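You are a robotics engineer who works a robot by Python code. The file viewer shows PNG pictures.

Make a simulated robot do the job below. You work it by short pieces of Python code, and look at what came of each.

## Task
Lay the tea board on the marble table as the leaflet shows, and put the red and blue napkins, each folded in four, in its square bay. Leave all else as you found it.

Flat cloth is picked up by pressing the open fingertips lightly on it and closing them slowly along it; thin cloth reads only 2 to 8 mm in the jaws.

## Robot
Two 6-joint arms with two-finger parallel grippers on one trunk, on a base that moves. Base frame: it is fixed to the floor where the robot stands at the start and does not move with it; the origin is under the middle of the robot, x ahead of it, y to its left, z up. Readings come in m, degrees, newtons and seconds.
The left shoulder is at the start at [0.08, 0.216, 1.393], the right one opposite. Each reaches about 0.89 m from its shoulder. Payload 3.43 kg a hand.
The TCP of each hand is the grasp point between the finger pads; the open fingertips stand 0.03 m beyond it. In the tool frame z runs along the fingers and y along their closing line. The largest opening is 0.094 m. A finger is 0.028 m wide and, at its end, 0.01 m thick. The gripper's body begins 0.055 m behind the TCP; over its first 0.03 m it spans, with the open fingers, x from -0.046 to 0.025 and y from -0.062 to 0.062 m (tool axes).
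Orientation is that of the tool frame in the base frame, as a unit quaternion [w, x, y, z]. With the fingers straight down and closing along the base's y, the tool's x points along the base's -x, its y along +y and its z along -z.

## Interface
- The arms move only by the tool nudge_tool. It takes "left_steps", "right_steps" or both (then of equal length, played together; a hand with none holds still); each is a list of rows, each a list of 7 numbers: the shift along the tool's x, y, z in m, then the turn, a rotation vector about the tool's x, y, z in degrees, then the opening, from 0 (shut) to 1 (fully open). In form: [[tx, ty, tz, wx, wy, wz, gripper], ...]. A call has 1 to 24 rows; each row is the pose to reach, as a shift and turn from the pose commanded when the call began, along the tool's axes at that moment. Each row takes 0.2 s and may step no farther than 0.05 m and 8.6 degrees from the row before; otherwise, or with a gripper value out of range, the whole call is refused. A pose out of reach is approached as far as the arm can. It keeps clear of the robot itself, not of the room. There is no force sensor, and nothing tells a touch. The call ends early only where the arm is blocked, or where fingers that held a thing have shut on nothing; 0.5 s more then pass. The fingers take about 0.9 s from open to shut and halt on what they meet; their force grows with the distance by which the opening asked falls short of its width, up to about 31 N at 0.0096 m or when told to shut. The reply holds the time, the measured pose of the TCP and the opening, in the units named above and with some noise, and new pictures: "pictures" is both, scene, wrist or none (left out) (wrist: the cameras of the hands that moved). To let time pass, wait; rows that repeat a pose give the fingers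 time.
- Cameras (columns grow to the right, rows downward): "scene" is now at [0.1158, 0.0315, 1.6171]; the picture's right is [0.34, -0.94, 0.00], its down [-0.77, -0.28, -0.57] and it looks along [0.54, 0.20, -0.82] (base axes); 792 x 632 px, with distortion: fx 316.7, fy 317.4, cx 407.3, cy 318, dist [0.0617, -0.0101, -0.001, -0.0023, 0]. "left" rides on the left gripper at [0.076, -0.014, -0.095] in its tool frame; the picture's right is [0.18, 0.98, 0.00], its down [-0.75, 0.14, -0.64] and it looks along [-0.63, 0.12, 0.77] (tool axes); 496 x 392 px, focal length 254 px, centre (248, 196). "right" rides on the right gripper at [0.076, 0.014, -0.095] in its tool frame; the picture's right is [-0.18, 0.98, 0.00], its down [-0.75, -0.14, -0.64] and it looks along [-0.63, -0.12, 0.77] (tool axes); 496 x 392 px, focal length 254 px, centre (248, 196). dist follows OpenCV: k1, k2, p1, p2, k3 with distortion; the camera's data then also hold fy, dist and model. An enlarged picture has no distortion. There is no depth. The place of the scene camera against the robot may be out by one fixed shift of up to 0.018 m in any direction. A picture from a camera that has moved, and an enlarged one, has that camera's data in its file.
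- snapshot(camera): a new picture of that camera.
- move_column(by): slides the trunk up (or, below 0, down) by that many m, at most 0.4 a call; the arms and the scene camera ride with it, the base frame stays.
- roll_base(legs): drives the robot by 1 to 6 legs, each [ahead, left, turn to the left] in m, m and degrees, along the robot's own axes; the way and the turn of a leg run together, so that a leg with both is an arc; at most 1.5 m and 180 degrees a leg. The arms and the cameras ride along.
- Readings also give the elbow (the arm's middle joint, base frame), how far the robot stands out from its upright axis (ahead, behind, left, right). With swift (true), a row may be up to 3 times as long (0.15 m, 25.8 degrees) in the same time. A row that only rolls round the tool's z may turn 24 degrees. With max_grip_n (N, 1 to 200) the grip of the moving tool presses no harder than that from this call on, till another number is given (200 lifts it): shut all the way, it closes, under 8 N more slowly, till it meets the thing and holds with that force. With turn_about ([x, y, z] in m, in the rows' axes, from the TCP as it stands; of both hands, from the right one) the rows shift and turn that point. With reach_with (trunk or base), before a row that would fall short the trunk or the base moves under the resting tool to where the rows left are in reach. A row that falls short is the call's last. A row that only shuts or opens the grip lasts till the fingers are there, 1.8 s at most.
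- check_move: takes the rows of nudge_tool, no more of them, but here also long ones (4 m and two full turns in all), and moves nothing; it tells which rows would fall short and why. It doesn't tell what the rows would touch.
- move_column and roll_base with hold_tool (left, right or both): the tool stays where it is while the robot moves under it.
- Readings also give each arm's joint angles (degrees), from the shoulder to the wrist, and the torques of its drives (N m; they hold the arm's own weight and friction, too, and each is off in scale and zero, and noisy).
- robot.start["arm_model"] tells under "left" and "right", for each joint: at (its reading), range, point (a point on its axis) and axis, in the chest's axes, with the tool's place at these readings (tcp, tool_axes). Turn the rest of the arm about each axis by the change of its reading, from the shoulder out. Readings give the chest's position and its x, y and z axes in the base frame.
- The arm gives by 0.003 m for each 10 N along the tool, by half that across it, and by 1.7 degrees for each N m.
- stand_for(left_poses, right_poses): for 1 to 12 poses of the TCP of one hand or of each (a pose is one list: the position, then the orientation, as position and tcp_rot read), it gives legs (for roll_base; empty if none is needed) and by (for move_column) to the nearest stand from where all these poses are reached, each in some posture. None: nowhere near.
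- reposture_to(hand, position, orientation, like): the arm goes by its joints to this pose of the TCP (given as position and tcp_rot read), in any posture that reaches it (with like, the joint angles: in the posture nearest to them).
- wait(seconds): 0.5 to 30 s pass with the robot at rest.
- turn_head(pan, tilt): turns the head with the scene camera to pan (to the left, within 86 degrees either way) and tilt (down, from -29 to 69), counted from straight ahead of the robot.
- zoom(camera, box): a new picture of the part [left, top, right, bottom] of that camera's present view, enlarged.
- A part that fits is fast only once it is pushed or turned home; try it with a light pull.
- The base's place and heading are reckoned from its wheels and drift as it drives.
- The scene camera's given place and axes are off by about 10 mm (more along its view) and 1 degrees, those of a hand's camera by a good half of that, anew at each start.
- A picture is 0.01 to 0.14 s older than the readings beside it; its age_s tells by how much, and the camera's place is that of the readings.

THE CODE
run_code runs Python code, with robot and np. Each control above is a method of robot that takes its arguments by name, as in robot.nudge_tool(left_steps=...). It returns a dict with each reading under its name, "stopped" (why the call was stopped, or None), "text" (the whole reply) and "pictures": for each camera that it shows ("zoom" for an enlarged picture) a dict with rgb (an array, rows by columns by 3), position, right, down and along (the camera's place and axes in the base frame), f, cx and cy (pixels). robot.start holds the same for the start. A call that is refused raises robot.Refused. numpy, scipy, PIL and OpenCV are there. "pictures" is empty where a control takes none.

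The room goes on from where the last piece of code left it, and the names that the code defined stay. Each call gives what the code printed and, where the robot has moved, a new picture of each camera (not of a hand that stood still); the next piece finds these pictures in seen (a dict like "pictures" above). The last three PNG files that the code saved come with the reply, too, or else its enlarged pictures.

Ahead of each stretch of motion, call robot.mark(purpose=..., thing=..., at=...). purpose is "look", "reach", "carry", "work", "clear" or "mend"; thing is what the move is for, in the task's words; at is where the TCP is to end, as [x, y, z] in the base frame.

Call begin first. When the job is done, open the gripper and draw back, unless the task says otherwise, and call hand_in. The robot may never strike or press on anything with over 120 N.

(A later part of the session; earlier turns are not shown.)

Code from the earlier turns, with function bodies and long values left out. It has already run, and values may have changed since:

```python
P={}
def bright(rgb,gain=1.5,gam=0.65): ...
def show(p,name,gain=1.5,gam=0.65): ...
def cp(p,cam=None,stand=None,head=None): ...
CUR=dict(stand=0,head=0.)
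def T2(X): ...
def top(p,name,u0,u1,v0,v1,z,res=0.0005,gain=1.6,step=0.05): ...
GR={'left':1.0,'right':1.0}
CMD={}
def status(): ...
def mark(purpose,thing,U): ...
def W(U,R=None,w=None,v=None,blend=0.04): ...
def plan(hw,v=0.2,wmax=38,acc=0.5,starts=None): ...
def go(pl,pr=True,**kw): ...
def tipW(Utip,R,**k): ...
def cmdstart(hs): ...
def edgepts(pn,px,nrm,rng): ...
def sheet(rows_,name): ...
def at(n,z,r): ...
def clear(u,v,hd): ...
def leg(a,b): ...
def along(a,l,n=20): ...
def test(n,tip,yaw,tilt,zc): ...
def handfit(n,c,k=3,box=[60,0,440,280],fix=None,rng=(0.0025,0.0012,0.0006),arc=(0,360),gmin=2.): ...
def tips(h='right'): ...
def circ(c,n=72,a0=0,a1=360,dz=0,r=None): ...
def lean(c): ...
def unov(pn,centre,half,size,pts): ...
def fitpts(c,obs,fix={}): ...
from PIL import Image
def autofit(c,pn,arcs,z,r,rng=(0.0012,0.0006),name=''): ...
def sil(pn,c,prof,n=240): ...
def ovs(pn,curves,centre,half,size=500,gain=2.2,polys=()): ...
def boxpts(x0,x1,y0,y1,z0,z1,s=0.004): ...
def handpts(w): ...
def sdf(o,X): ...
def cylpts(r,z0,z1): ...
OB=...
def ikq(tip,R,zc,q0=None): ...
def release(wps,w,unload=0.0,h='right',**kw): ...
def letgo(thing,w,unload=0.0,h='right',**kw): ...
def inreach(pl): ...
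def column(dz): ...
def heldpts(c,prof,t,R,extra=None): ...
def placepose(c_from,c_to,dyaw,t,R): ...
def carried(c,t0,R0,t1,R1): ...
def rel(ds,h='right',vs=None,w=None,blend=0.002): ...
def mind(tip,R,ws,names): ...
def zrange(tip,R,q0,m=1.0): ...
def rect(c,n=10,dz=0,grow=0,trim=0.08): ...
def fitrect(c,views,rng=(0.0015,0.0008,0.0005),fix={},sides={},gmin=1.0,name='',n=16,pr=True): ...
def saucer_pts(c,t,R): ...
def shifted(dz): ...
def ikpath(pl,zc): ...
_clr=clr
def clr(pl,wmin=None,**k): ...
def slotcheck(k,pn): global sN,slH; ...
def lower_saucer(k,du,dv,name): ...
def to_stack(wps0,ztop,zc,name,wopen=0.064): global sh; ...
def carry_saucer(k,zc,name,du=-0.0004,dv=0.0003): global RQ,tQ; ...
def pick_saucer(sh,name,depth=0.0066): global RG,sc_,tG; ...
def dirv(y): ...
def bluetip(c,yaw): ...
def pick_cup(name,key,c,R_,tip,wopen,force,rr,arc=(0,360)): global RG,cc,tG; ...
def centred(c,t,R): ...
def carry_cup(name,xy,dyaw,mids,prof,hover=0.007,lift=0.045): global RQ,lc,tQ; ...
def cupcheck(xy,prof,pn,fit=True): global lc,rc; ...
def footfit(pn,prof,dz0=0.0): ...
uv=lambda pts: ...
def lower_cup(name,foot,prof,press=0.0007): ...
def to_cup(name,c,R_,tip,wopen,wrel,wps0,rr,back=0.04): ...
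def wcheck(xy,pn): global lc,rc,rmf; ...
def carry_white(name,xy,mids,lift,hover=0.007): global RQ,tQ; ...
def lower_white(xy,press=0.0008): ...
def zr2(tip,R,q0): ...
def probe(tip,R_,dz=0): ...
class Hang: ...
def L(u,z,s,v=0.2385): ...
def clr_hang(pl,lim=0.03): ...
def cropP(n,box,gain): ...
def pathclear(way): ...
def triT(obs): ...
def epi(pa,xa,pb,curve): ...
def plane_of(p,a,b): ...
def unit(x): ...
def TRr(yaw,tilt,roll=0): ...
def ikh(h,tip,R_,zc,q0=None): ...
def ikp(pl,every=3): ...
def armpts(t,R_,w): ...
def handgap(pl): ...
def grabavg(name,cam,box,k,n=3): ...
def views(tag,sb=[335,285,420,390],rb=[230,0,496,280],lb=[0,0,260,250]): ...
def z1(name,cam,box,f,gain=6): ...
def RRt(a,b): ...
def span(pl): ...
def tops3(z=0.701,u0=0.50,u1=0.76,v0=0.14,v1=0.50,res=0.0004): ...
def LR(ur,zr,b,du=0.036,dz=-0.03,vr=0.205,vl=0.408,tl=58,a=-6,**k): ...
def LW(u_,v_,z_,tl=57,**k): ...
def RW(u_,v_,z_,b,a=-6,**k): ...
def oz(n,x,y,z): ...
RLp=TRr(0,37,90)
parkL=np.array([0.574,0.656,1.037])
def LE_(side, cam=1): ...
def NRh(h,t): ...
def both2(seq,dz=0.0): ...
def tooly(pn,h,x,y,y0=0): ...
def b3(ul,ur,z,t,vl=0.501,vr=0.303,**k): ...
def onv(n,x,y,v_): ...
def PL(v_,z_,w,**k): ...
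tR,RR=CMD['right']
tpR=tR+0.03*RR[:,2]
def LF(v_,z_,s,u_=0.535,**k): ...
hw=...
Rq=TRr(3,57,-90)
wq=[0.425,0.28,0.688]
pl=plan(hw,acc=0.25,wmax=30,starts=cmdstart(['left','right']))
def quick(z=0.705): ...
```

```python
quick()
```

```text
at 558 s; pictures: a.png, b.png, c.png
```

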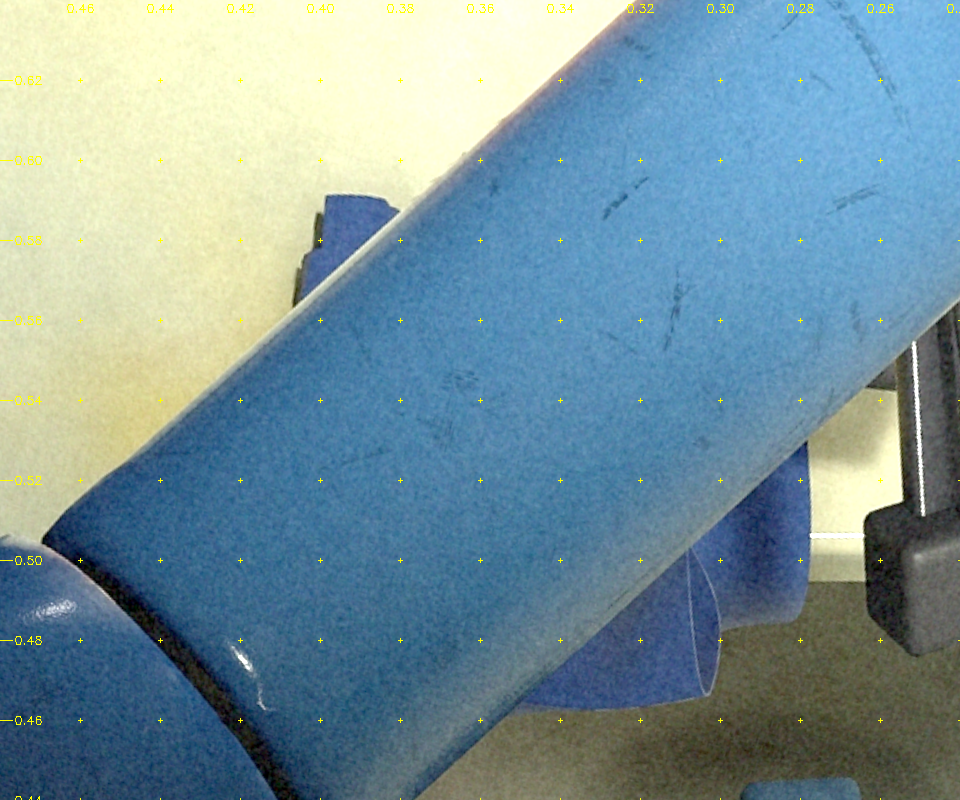

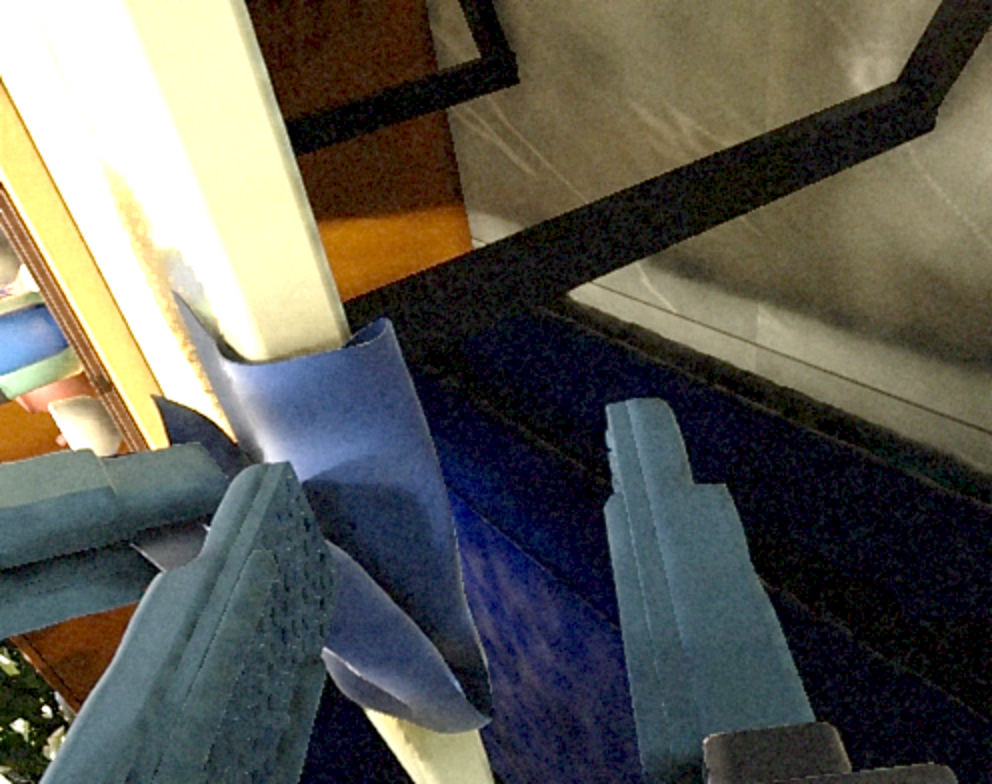

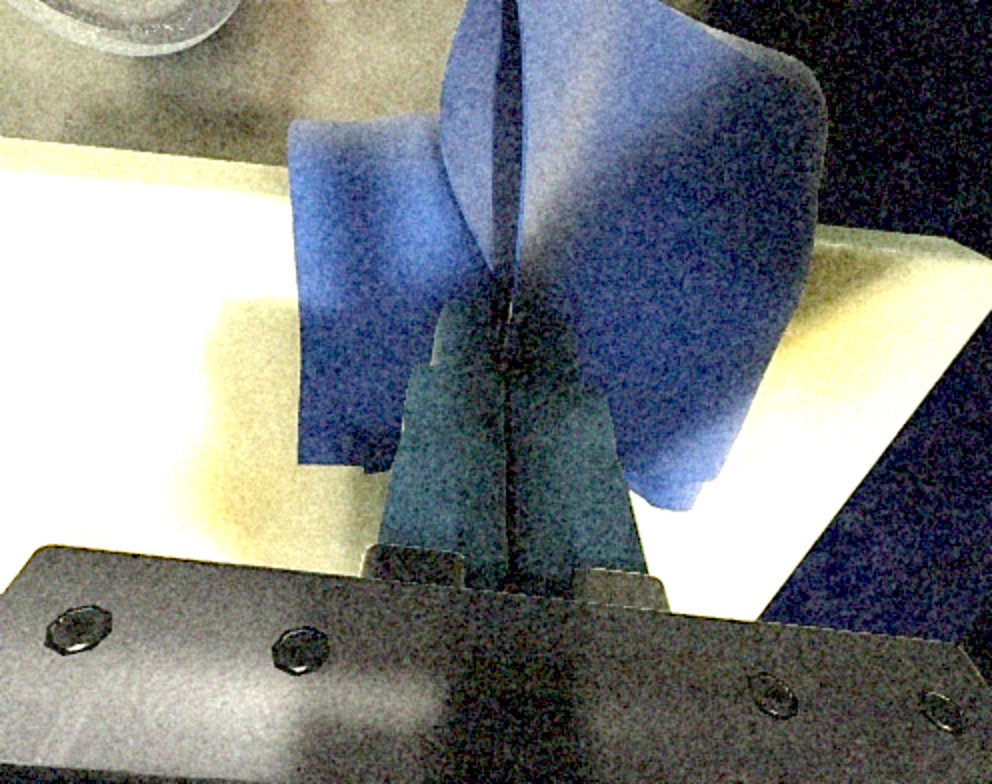

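```python
t0,R0=CMD['left']
mark('clear','blue napkin',[0.535,0.30,0.80])
pl=plan({'left':[LF(0.300,0.7215,-14,w=0.05,v=0.04,blend=0.004),LF(0.288,0.745,-14,w=0.056,v=0.05,blend=0.01),LF(0.30,0.785,-10,w=0.056,v=0.1)]},v=0.06,starts=cmdstart(['left']))
print(len(pl['path']['left'])); print(inreach(pl)); ikp(pl); handgap(pl); _clr(pl,h='left')
for t,R_,w in pl['path']['left']: print((t+0.03*R_[:,2]).round(4),round(w,4))
```

```text
9
True
  left 9 rows; worst e 0.0 max step [1, 2, 0, 6, 1, 3, 1] min|J6| 96.0 end [-47, 28, 0, 71, -7, -107, 46] J7 46.0 48.0 J5 -10.0 -7.0
  hands gap (0.058, 0)
  clear: [('table', 'fm', 15.0, 3.0)]
[0.535  0.3149 0.7204] 0.0127
[0.535  0.3084 0.7209] 0.029
[0.535  0.3017 0.7217] 0.0453
[0.535  0.2965 0.7284] 0.0518
[0.535  0.2924 0.7365] 0.0538
[0.535  0.2897 0.7479] 0.0557
[0.535  0.2938 0.7644] 0.056
[0.535  0.2984 0.7796] 0.056
[0.535 0.3   0.785] 0.056
at 559 s; pictures: scene
```

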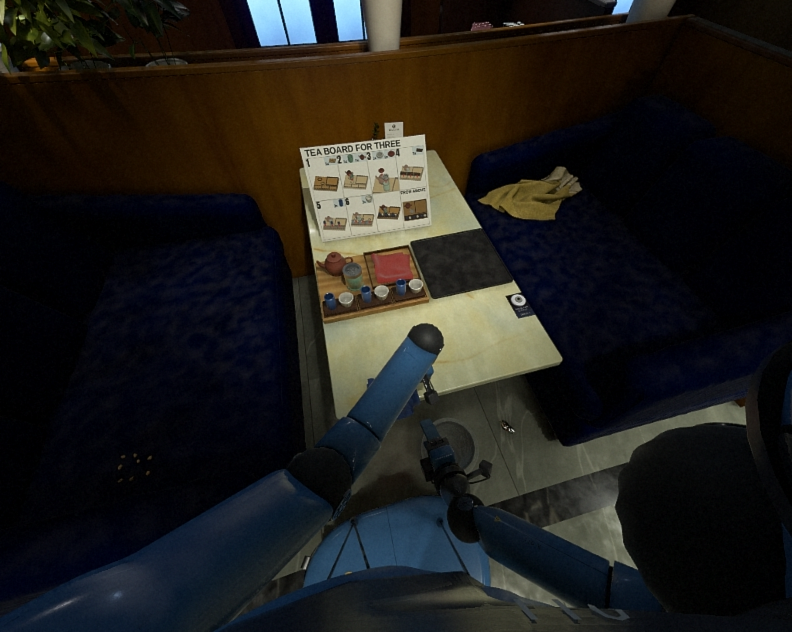

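```python
go(pl); quick()
```

```text
t 563.6 chest [0.0976 0.4276 1.2998] -0.31
  left [0.5335 0.295  0.8143] read-cam [ 0.9 -0.6 -0.8] z [-0.001  0.179 -0.984] y [-0.001  0.984  0.179] w 0.054 q [-46.9, 28.4, 0.0, 71.2, -7.2, -107.1, 45.4] tq [1.02, 16.96, 0.87, 8.22, -0.18, -0.13, 0.07]
  right [0.4    0.2779 0.7048] read-cam [0.1 0.2 1. ] z [ 0.835  0.049 -0.548] y [-0.548 -0.026 -0.836] w 0.0544 q [-47.6, -37.6, 0.0, 101.8, -68.3, -38.8, 1.1] tq [-0.36, -3.57, -0.33, 6.37, -0.62, -0.13, 0.05]
  err left [-1.5  0.2 -0.3] [0.32 0.04 0.09]
at 564 s; pictures: scene, left, a.png, b.png, c.png
```

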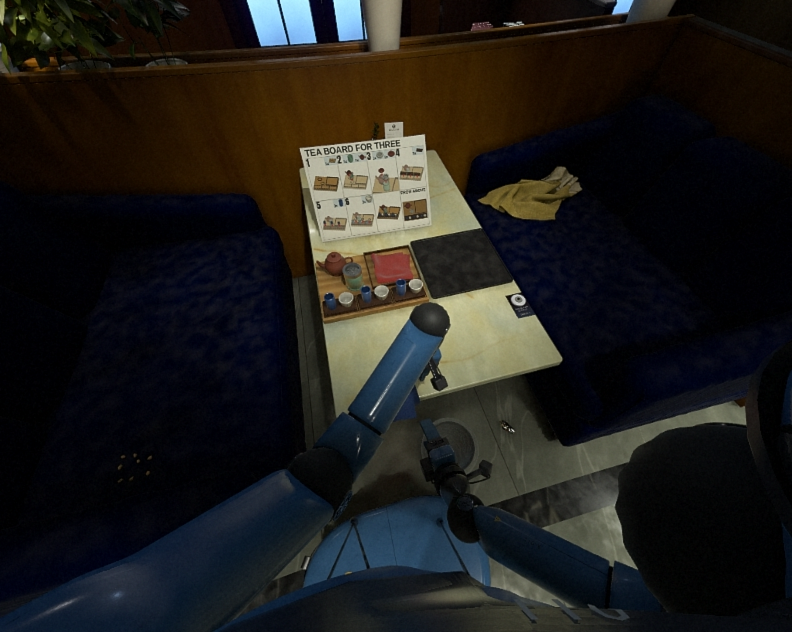

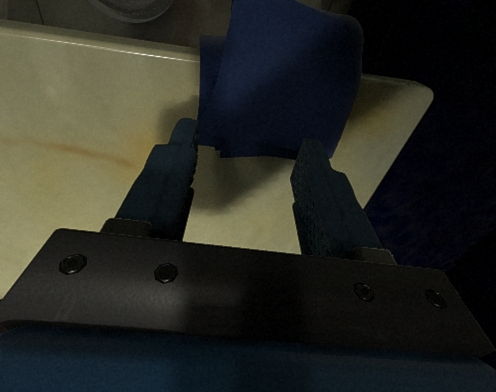

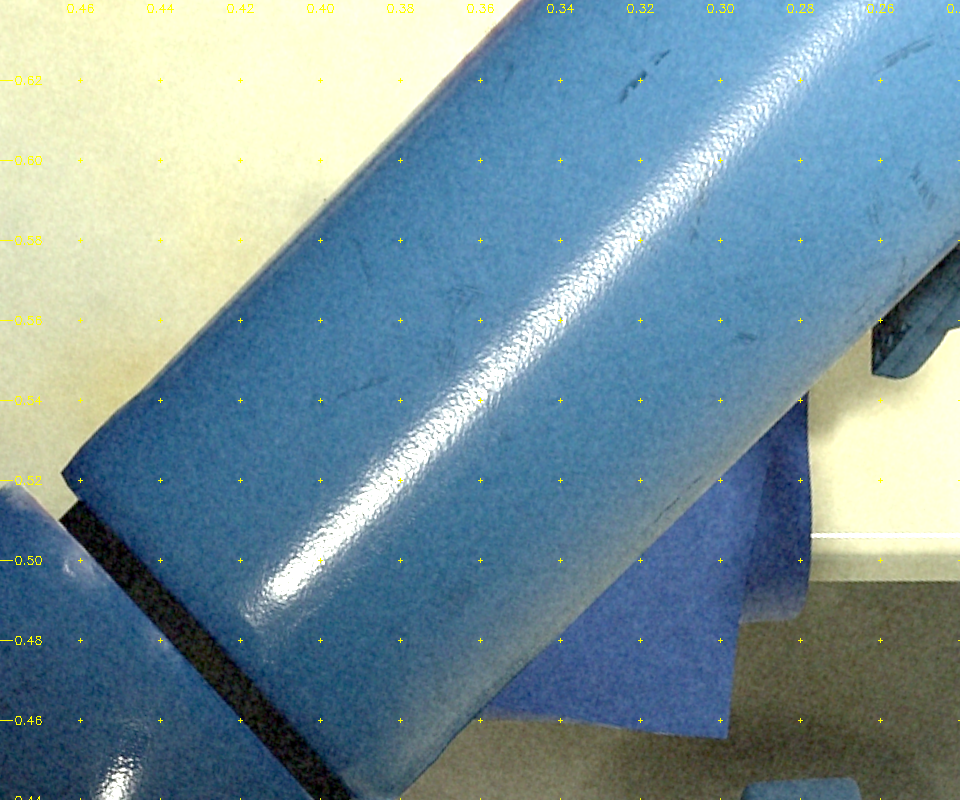

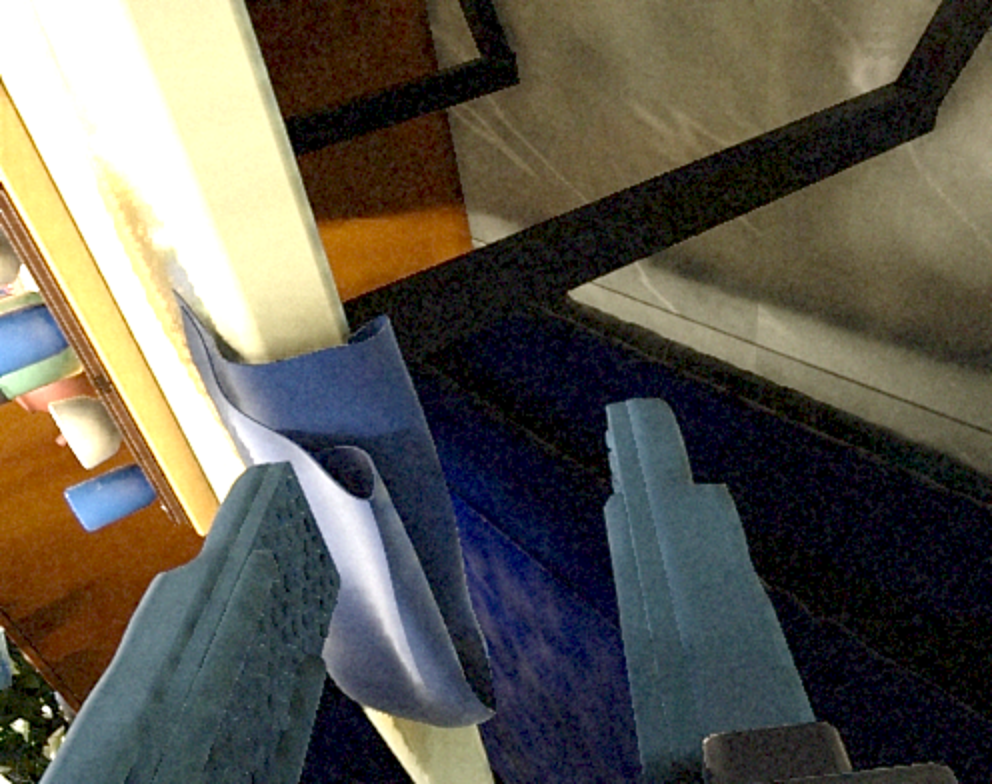

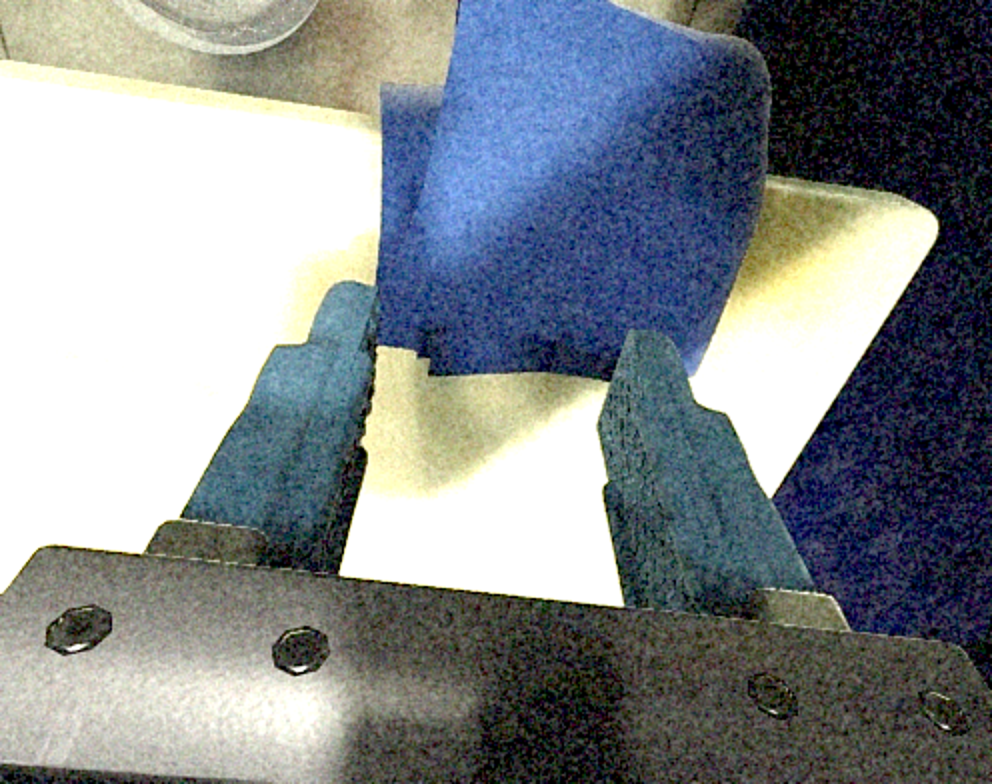

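```python
l=grabavg('L_','left',[170,0,400,180],4,n=6); show(P['L_'],'a',6,0.65)
top(cp('L_'),'b',0.46,0.64,0.25,0.44,0.706,res=0.0002,gain=7,step=0.02)
r_=grabavg('R_','right',[110,70,280,250],5,n=4); show(P['R_'],'c',5,0.65)
```

```text
at 564 s; pictures: a.png, b.png, c.png
```

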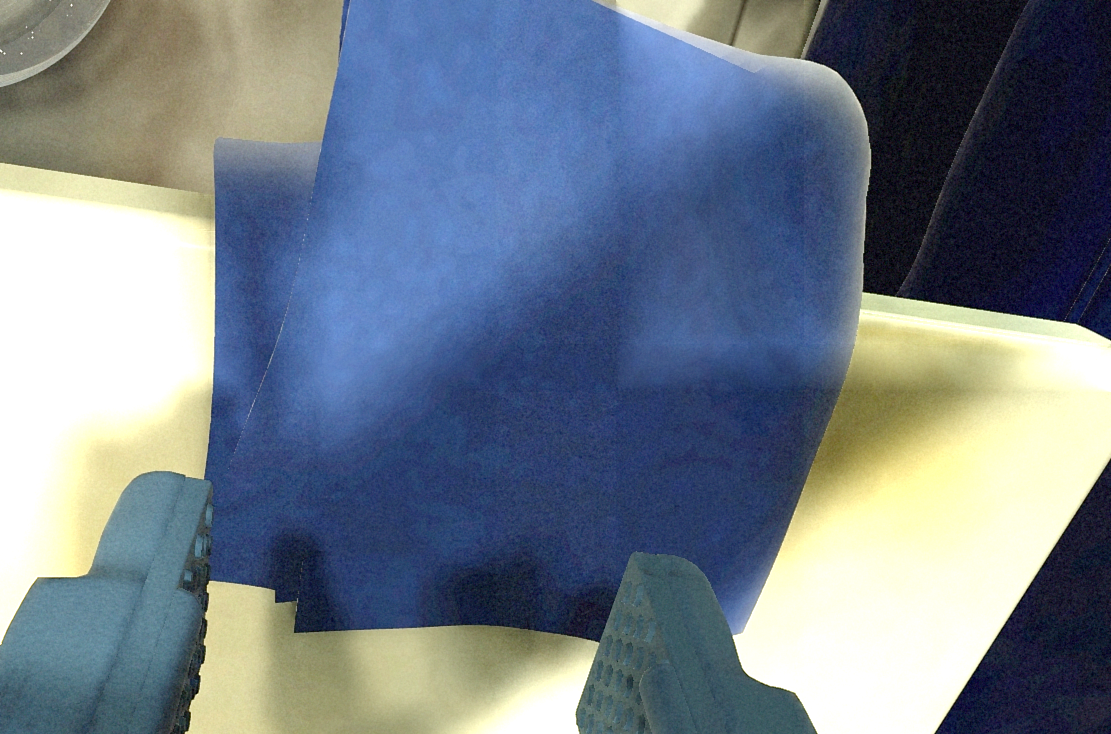

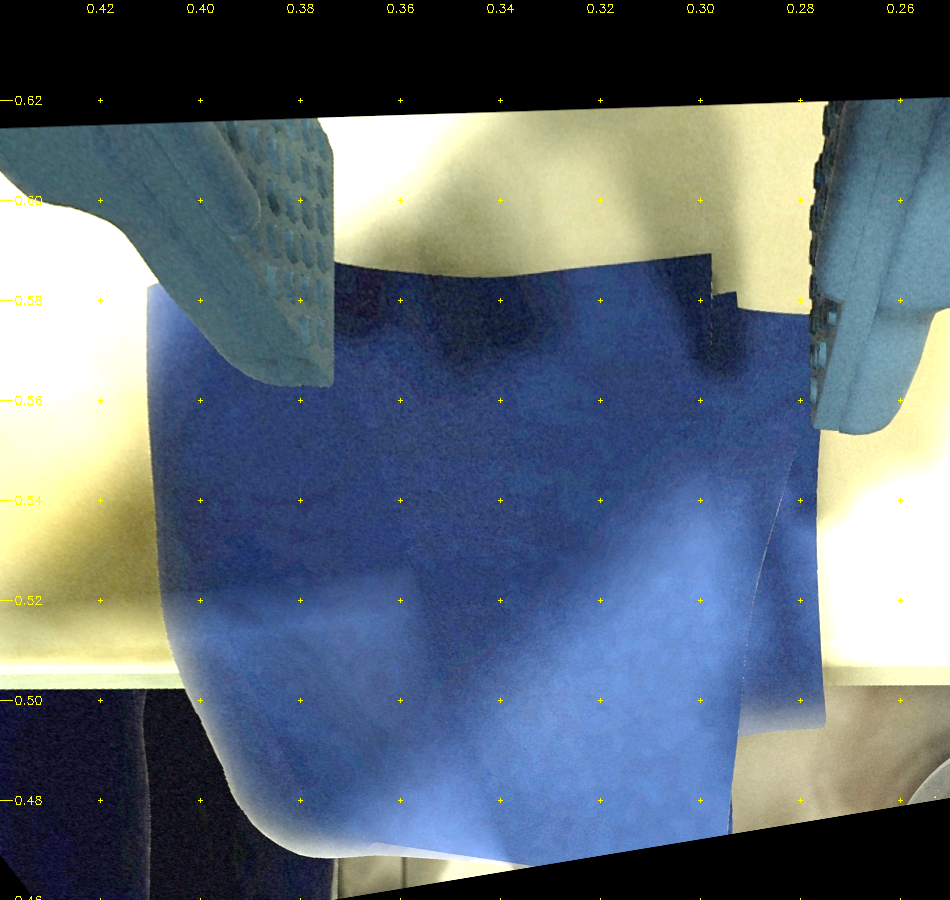

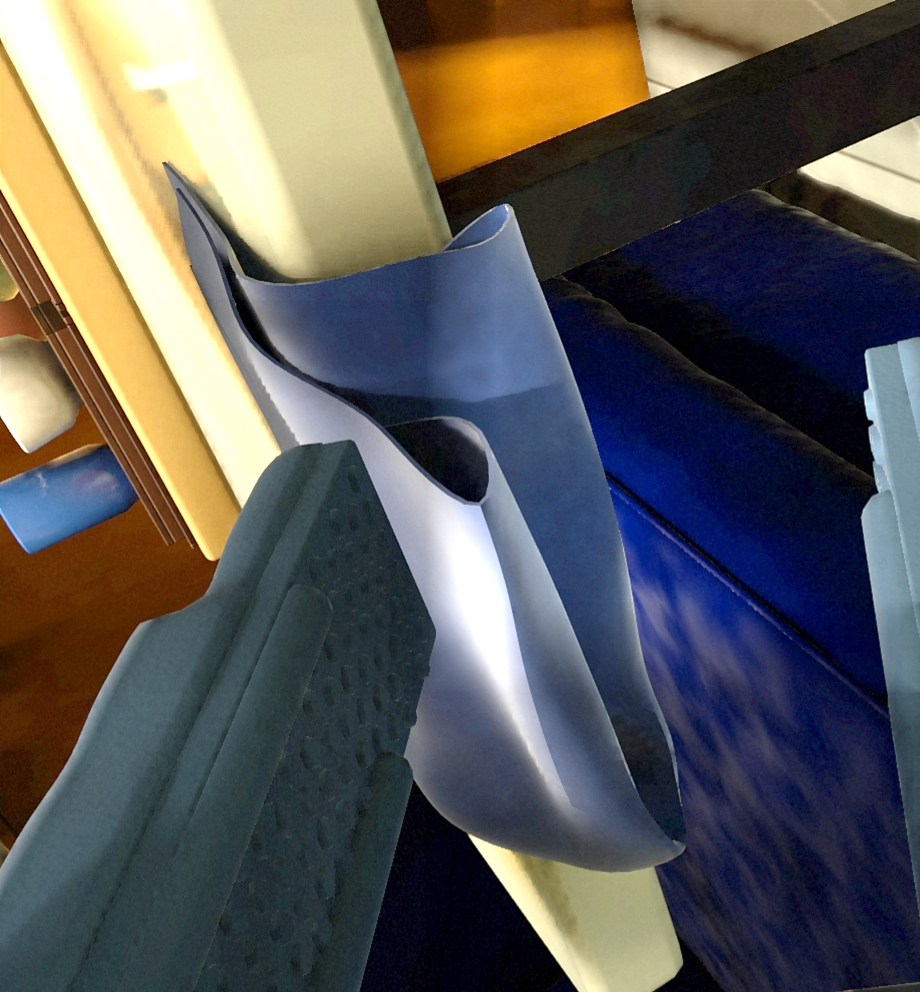

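```python
ps=[dict(robot.zoom(camera='left',box=[205,105,285,168])['pictures']['zoom']) for i in range(16)]
p=ps[0]; p['rgb']=np.mean([q['rgb'].astype(float) for q in ps],0); p.update(cam='left',stand=4,head=CUR['head']); P['LZ']=p
g=p['rgb'].sum(2); print(g.shape, np.percentile(g,[5,25,50,75,95]))
lo,hi=np.percentile(g[(g<np.percentile(g,60))],[1,99])
im=np.clip((g-lo)/(hi-lo+8),0,1)*255
Image.fromarray(im.astype(np.uint8)).resize((992,784),Image.BICUBIC).save('a.png')
ps=[dict(robot.zoom(camera='right',box=[125,90,185,150])['pictures']['zoom']) for i in range(6)]
p=ps[0]; p['rgb']=np.mean([q['rgb'].astype(float) for q in ps],0); p.update(cam='right',stand=4,head=CUR['head']); P['RZ']=p
Image.fromarray(bright(p['rgb'],4,0.65)).resize((900,900),Image.BICUBIC).save('b.png'); print(p['rgb'].shape)
```

```text
(392, 496) [ 8.3125 19.375  22.5    27.5625 80.0625]
(392, 496, 3)
at 564 s; pictures: a.png, b.png
```

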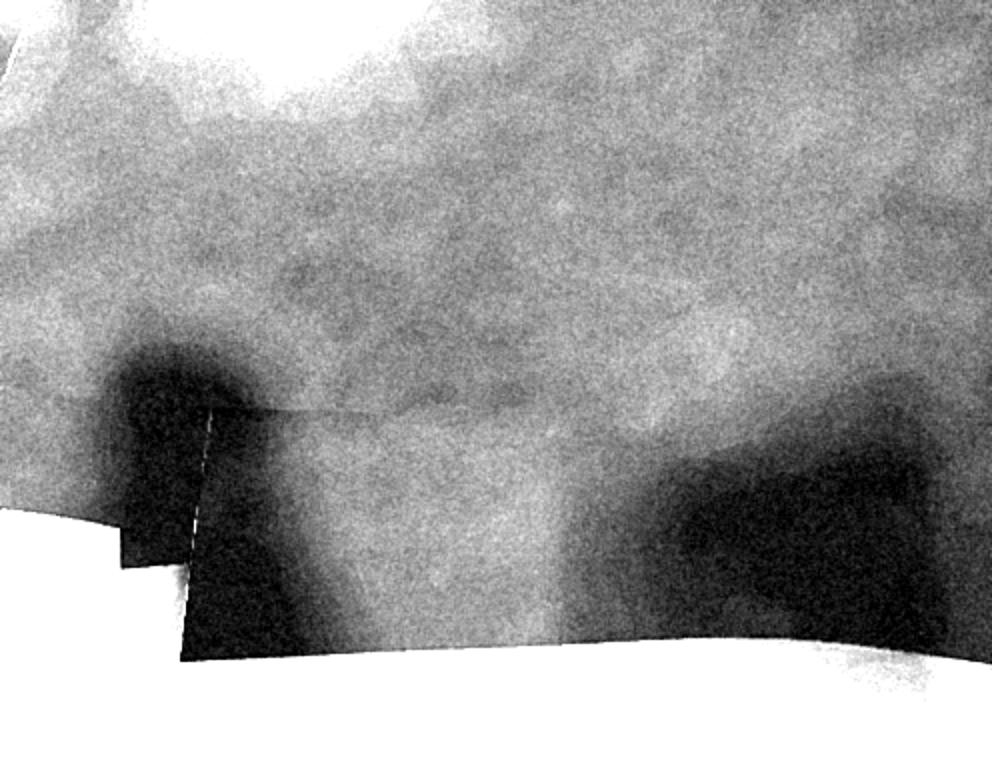

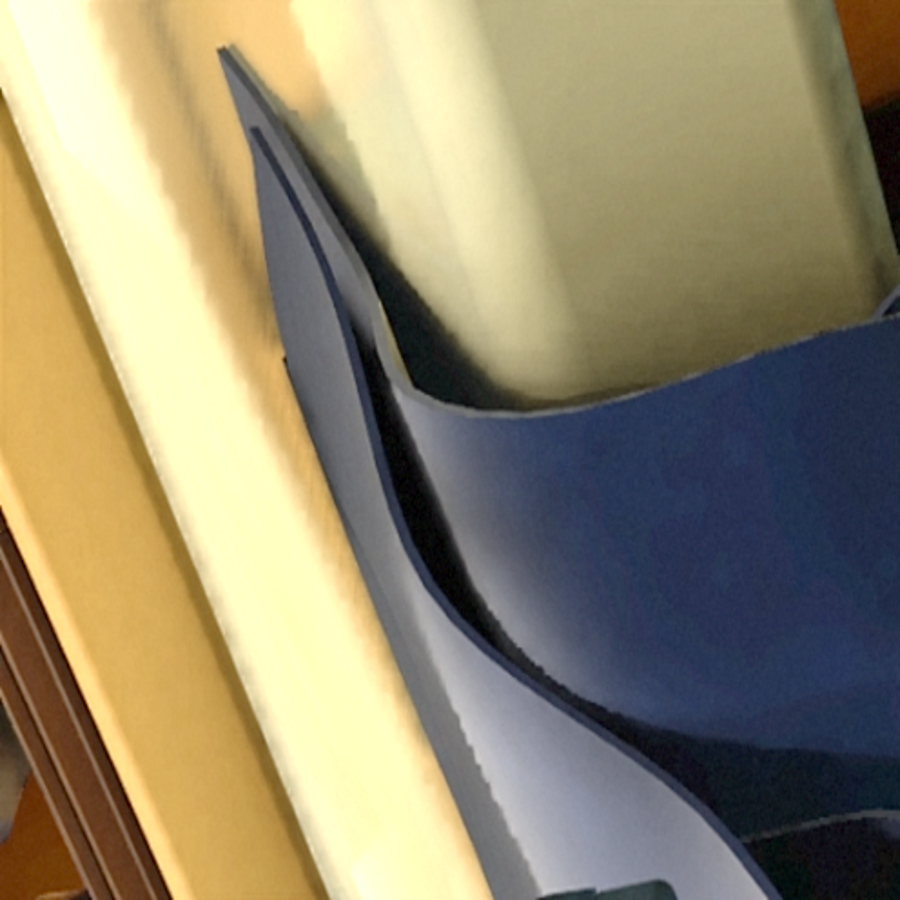

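```python
s=grabavg('S_','scene',[360,385,430,435],6,n=3); show(P['S_'],'a',5,0.65); print(P['S_']['rgb'].shape,P['R_']['rgb'].shape, cp('R_')['position'], T2(cp('R_')['position']))
for nm,(x,y) in dict(low=(508,206),lowin=(447,249),up=(483,503),uptop=(445,418),junc=(683,848),lowmid=(610,480),upmid=(545,680)).items():
    print(nm,[ (vv,onv('R_',x,y,vv).round(4).tolist()) for vv in (0.278,0.297,0.345,0.39)])
```

```text
(631, 791, 3) (992, 920, 3) [0.277  0.2468 0.7343] [0.314  0.1977 0.7343]
low [(0.278, [0.5094, 0.278, 0.6616]), (0.297, [0.5557, 0.297, 0.6444]), (0.345, [0.6725, 0.345, 0.601]), (0.39, [0.782, 0.39, 0.5602])]
lowin [(0.278, [0.5033, 0.278, 0.6756]), (0.297, [0.5481, 0.297, 0.6617]), (0.345, [0.6613, 0.345, 0.6266]), (0.39, [0.7673, 0.39, 0.5937])]
up [(0.278, [0.4358, 0.278, 0.7019]), (0.297, [0.4646, 0.297, 0.6942]), (0.345, [0.5374, 0.345, 0.6748]), (0.39, [0.6056, 0.39, 0.6567])]
uptop [(0.278, [0.4567, 0.278, 0.6972]), (0.297, [0.4905, 0.297, 0.6885]), (0.345, [0.5758, 0.345, 0.6663]), (0.39, [0.6557, 0.39, 0.6455])]
junc [(0.278, [0.3778, 0.278, 0.7113]), (0.297, [0.3929, 0.297, 0.7059]), (0.345, [0.4311, 0.345, 0.6921]), (0.39, [0.4668, 0.39, 0.6792])]
lowmid [(0.278, [0.4285, 0.278, 0.689]), (0.297, [0.4555, 0.297, 0.6783]), (0.345, [0.524, 0.345, 0.6512]), (0.39, [0.5881, 0.39, 0.6258])]
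upmid [(0.278, [0.4041, 0.278, 0.7105]), (0.297, [0.4254, 0.297, 0.7048]), (0.345, [0.4792, 0.345, 0.6906]), (0.39, [0.5297, 0.39, 0.6772])]
at 564 s; pictures: a.png
```

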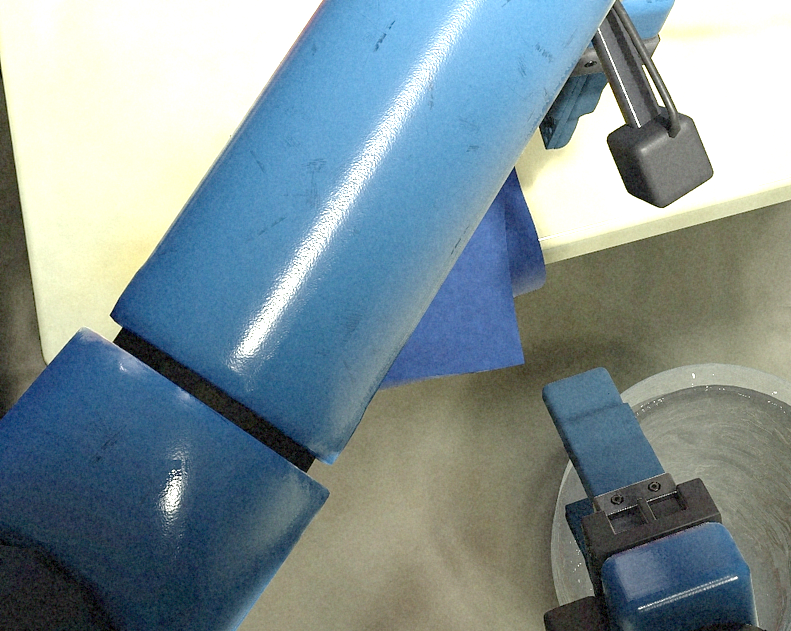

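```python
l=grabavg('R2','right',[80,0,400,253],2,n=1); print(P['R2']['rgb'].shape)
rr=z1('R3','right',[80,0,400,253],'b',5)
sc=P['R3']['rgb'].shape[1]/992
print('leg foot',oz('R3',935*sc,115*sc,0.0),oz('R3',518*sc,80*sc,0.0))
print(parkL if 'parkL' in globals() else None, RLp)
def SCP(ul,zl,t,w,v_=0.349,yaw=0,**k):
    R_=TRr(yaw,t,-90); up=-R_[:,1]
    return tipW(np.array([ul,v_,zl])+up*w/2,R_,w=w,**k)
def merge(a,b,da=0,db=0):
    out=dict(start={**a['start'],**b['start']},path={})
    pa={h:[a['start'][h]]*da+p for h,p in a['path'].items()}; pb={h:[b['start'][h]]*db+p for h,p in b['path'].items()}
    n=max(len(p) for p in list(pa.values())+list(pb.values()))
    for h,p in {**pa,**pb}.items(): out['path'][h]=p+[p[-1]]*(n-len(p))
    return out
plL=plan({'left':[W([0.54,0.40,0.90],TRr(0,10,25),v=0.22,blend=0.06),W([0.574,0.656,1.0],RLp,v=0.25)]},v=0.25,wmax=38,starts=cmdstart(['left']))
plR=plan({'right':[SCP(0.425,0.651,59,0.086,0.335,v=0.1,blend=0.015),SCP(0.465,0.649,67,0.09,v=0.06,blend=0.015),SCP(0.516,0.651,74,0.09,v=0.05)]},v=0.1,starts=cmdstart(['right']))
print(len(plL['path']['left']),len(plR['path']['right']))
pl=merge(plL,plR,0,3); print(inreach(pl)); ikp(pl); handgap(pl); _clr(pl); _clr(pl,h='left')
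for t,R_,w in plR['path']['right']: 
    tp=t+0.03*R_[:,2]; print((tp+R_[:,1]*w/2).round(4),(tp-R_[:,1]*w/2).round(4),round(w,4))
```

```text
(575, 815, 3)
leg foot [0.7975 0.4203 0.    ] [1.4775 0.4301 0.    ]
[0.574 0.656 1.037] [[-0.      0.7986  0.6018]
 [ 1.      0.      0.    ]
 [-0.      0.6018 -0.7986]]
16 12
True
  left 16 rows; worst e 0.0038 max step [6, 4, 0, 11, 4, 2, 11] min|J6| 104.0 end [3, 1, 0, 140, 2, -104, -92] J7 -92.0 45.4 J5 -14.0 2.0
  right 16 rows; worst e 0.0 max step [5, 3, 0, 3, 4, 5, 3] min|J6| 38.8 end [-47, -18, 0, 79, -96, -45, 25] J7 1.1 25.0 J5 -96.0 -67.0
  hands gap (0.098, 0)
  clear: []
  clear: []
[0.4121 0.2872 0.663 ] [0.4442 0.2886 0.713 ] 0.0595
[0.4167 0.3043 0.6587] [0.4533 0.3054 0.7172] 0.069
[0.4213 0.3215 0.6544] [0.4624 0.3221 0.7214] 0.0786
[0.43   0.3346 0.6513] [0.4726 0.3347 0.7251] 0.0853
[0.442  0.341  0.6501] [0.4827 0.341  0.7278] 0.0877
[0.4543 0.3451 0.6495] [0.4921 0.3451 0.7299] 0.0889
[0.4662 0.3477 0.6493] [0.5013 0.3477 0.7318] 0.0896
[0.4775 0.3489 0.6494] [0.5102 0.3489 0.7333] 0.09
[0.4882 0.349  0.6498] [0.5187 0.349  0.7345] 0.09
[0.4988 0.349  0.6502] [0.5272 0.349  0.7357] 0.09
[0.5095 0.349  0.6507] [0.5356 0.349  0.7368] 0.09
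[0.516 0.349 0.651] [0.5408 0.349  0.7375] 0.09
at 564 s; pictures: scene, b.png
```

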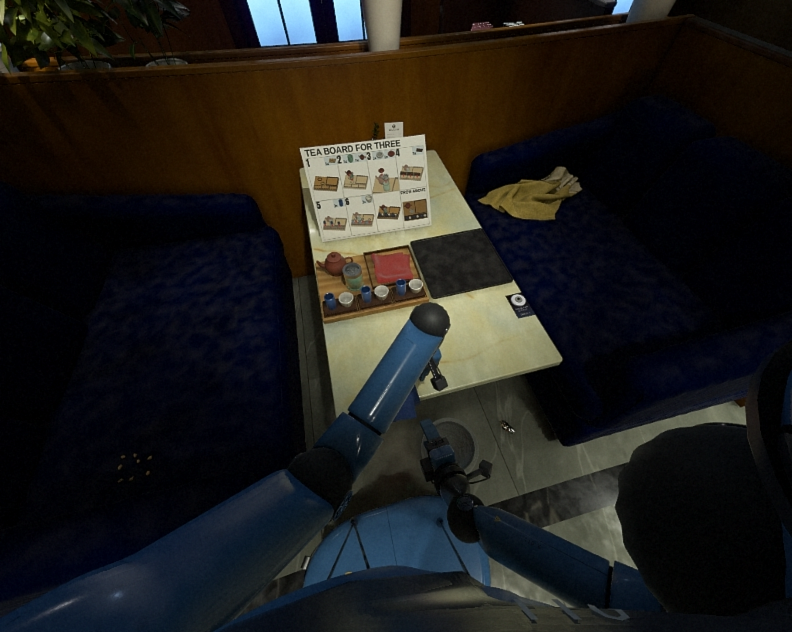

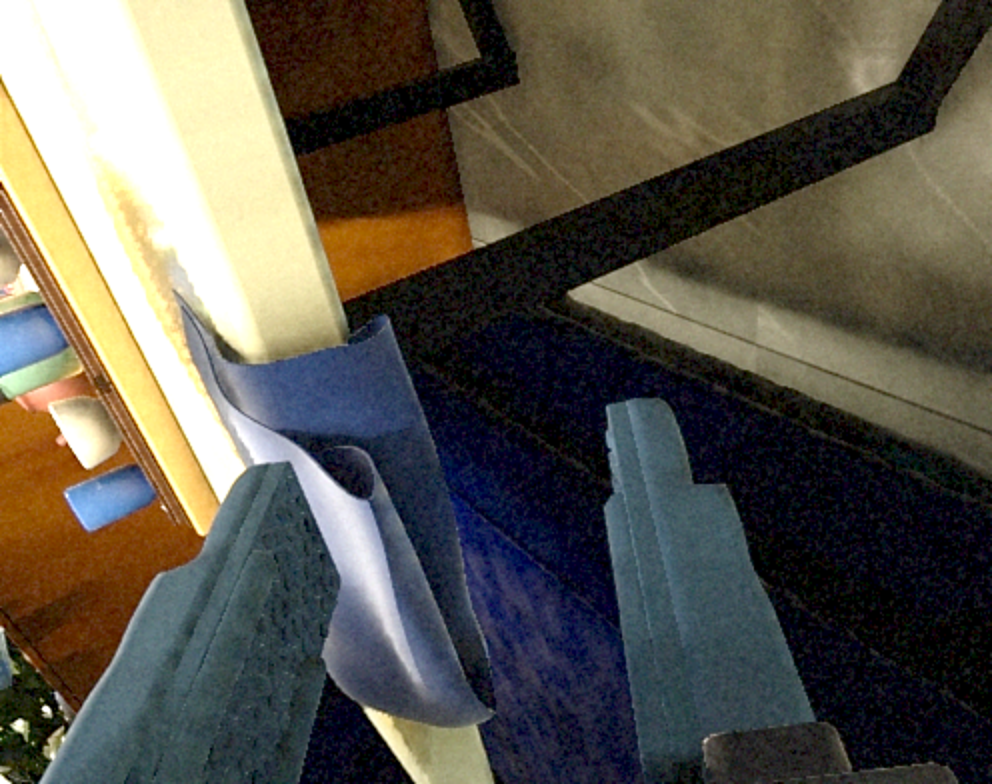

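```python
mark('clear','blue napkin',[0.574,0.656,1.0]); go(plL)
s=grabavg('S_','scene',[340,360,440,440],6,n=3); top(cp('S_'),'a',0.42,0.64,0.22,0.46,0.705,res=0.00025,gain=4,step=0.02)
z1('L_','left',[0,0,496,392],'c',4)
```

```text
t 567.2 chest [0.0974 0.4278 1.2998] -0.31
  left [0.5738 0.6561 0.9996] read-cam [ 0.8 -0.8 -0.6] z [ 0.602  0.    -0.798] y [ 0.798 -0.001  0.602] w 0.054 q [2.9, 1.3, 0.0, 139.9, 1.6, -104.2, -91.9] tq [0.32, 7.78, 0.91, 7.77, -0.06, 0.84, 0.13]
  right [0.4    0.2782 0.7049] read-cam [0.1 0.1 1. ] z [ 0.835  0.049 -0.548] y [-0.548 -0.026 -0.836] w 0.0544 q [-47.6, -37.6, 0.0, 101.8, -68.3, -38.8, 1.1] tq [-0.29, -3.49, -0.36, 6.22, -0.63, -0.13, 0.04]
  err left [-0.2  0.1 -0.4] [ 0.05 -0.02 -0.04]
at 567 s; pictures: scene, left, a.png, c.png
```

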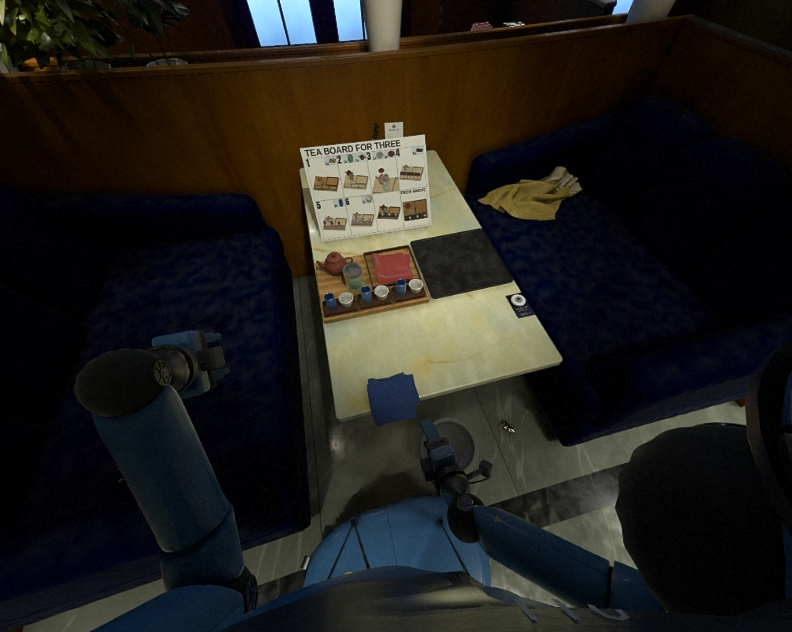

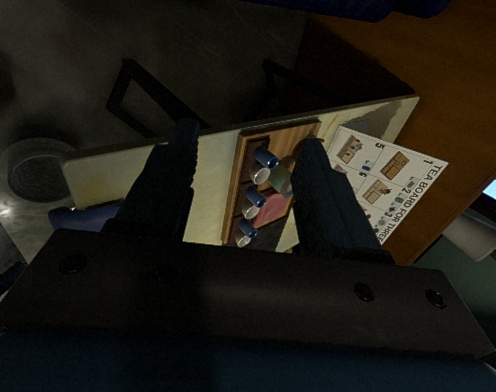

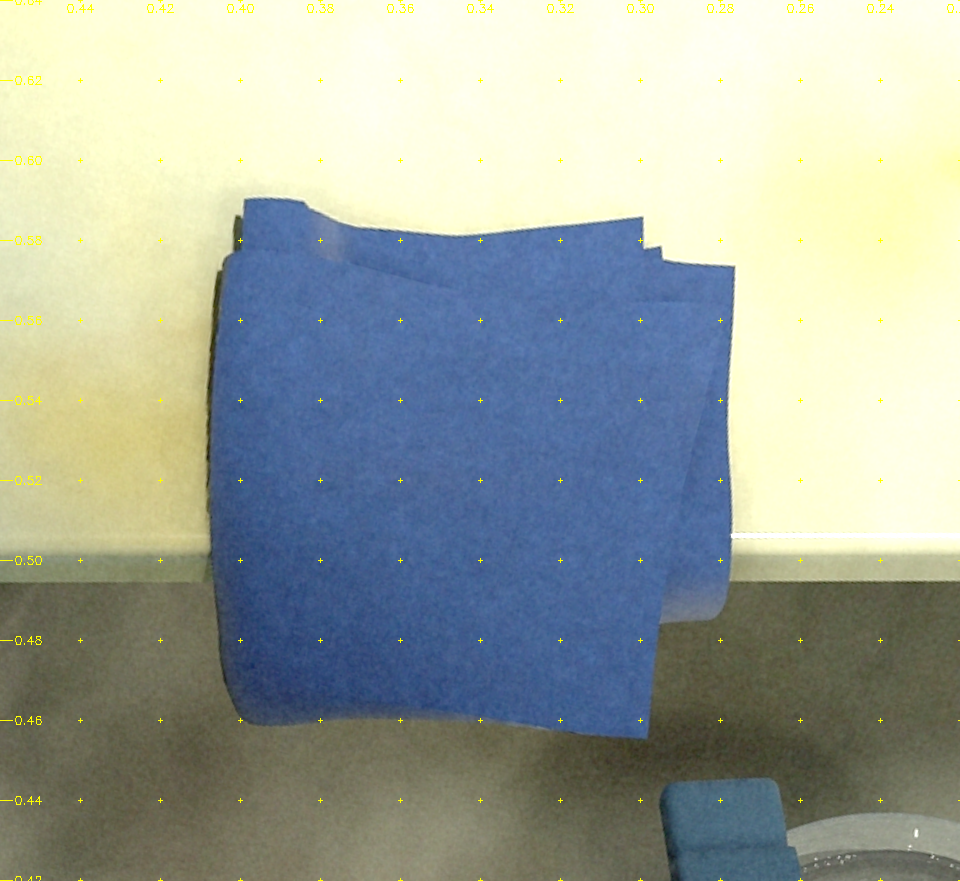

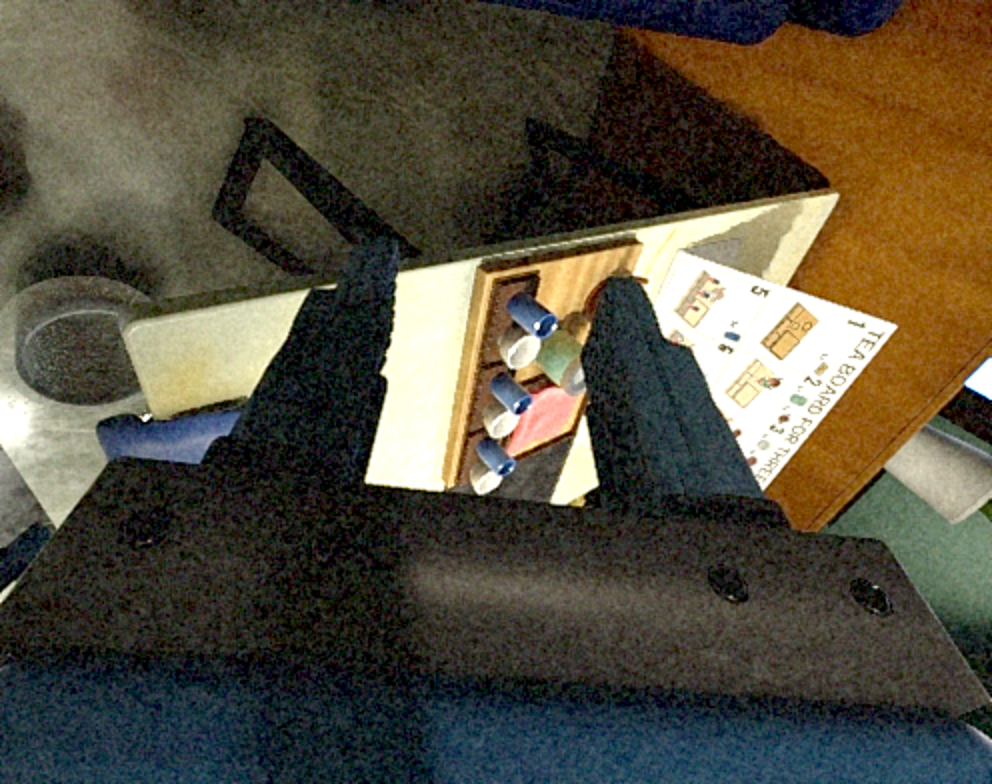

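```python
print(inreach(plR))
mark('reach','blue napkin',plR['path']['right'][-1][0]); go(plR)
r_=grabavg('R_','right',[90,20,370,240],3,n=2); show(P['R_'],'b',5,0.65)
s=grabavg('S_','scene',[340,360,440,440],6,n=1); top(cp('S_'),'a',0.42,0.64,0.22,0.46,0.705,res=0.00025,gain=4,step=0.02)
```

```text
True
t 570.0 chest [0.0976 0.4279 1.2998] -0.31
  left [0.5739 0.656  0.9996] read-cam [ 0.8 -0.8 -0.6] z [ 0.602  0.001 -0.799] y [0.799 0.001 0.602] w 0.054 q [2.8, 1.3, 0.0, 140.0, 1.5, -104.3, -91.8] tq [0.79, 7.73, 0.76, 7.26, 0.07, 0.92, 0.04]
  right [0.4999 0.3485 0.7032] read-cam [0.1 0.2 1.2] z [ 0.961  0.001 -0.275] y [-0.275  0.001 -0.961] w 0.0886 q [-47.6, -17.8, 0.0, 79.6, -95.3, -45.3, 24.1] tq [-0.59, 2.19, -0.36, 6.4, -0.67, -0.63, 0.04]
  err right [ 0.3 -0.5  0.6] [ 0.09 -0.04  0.02]
at 570 s; pictures: scene, right, b.png, a.png
```

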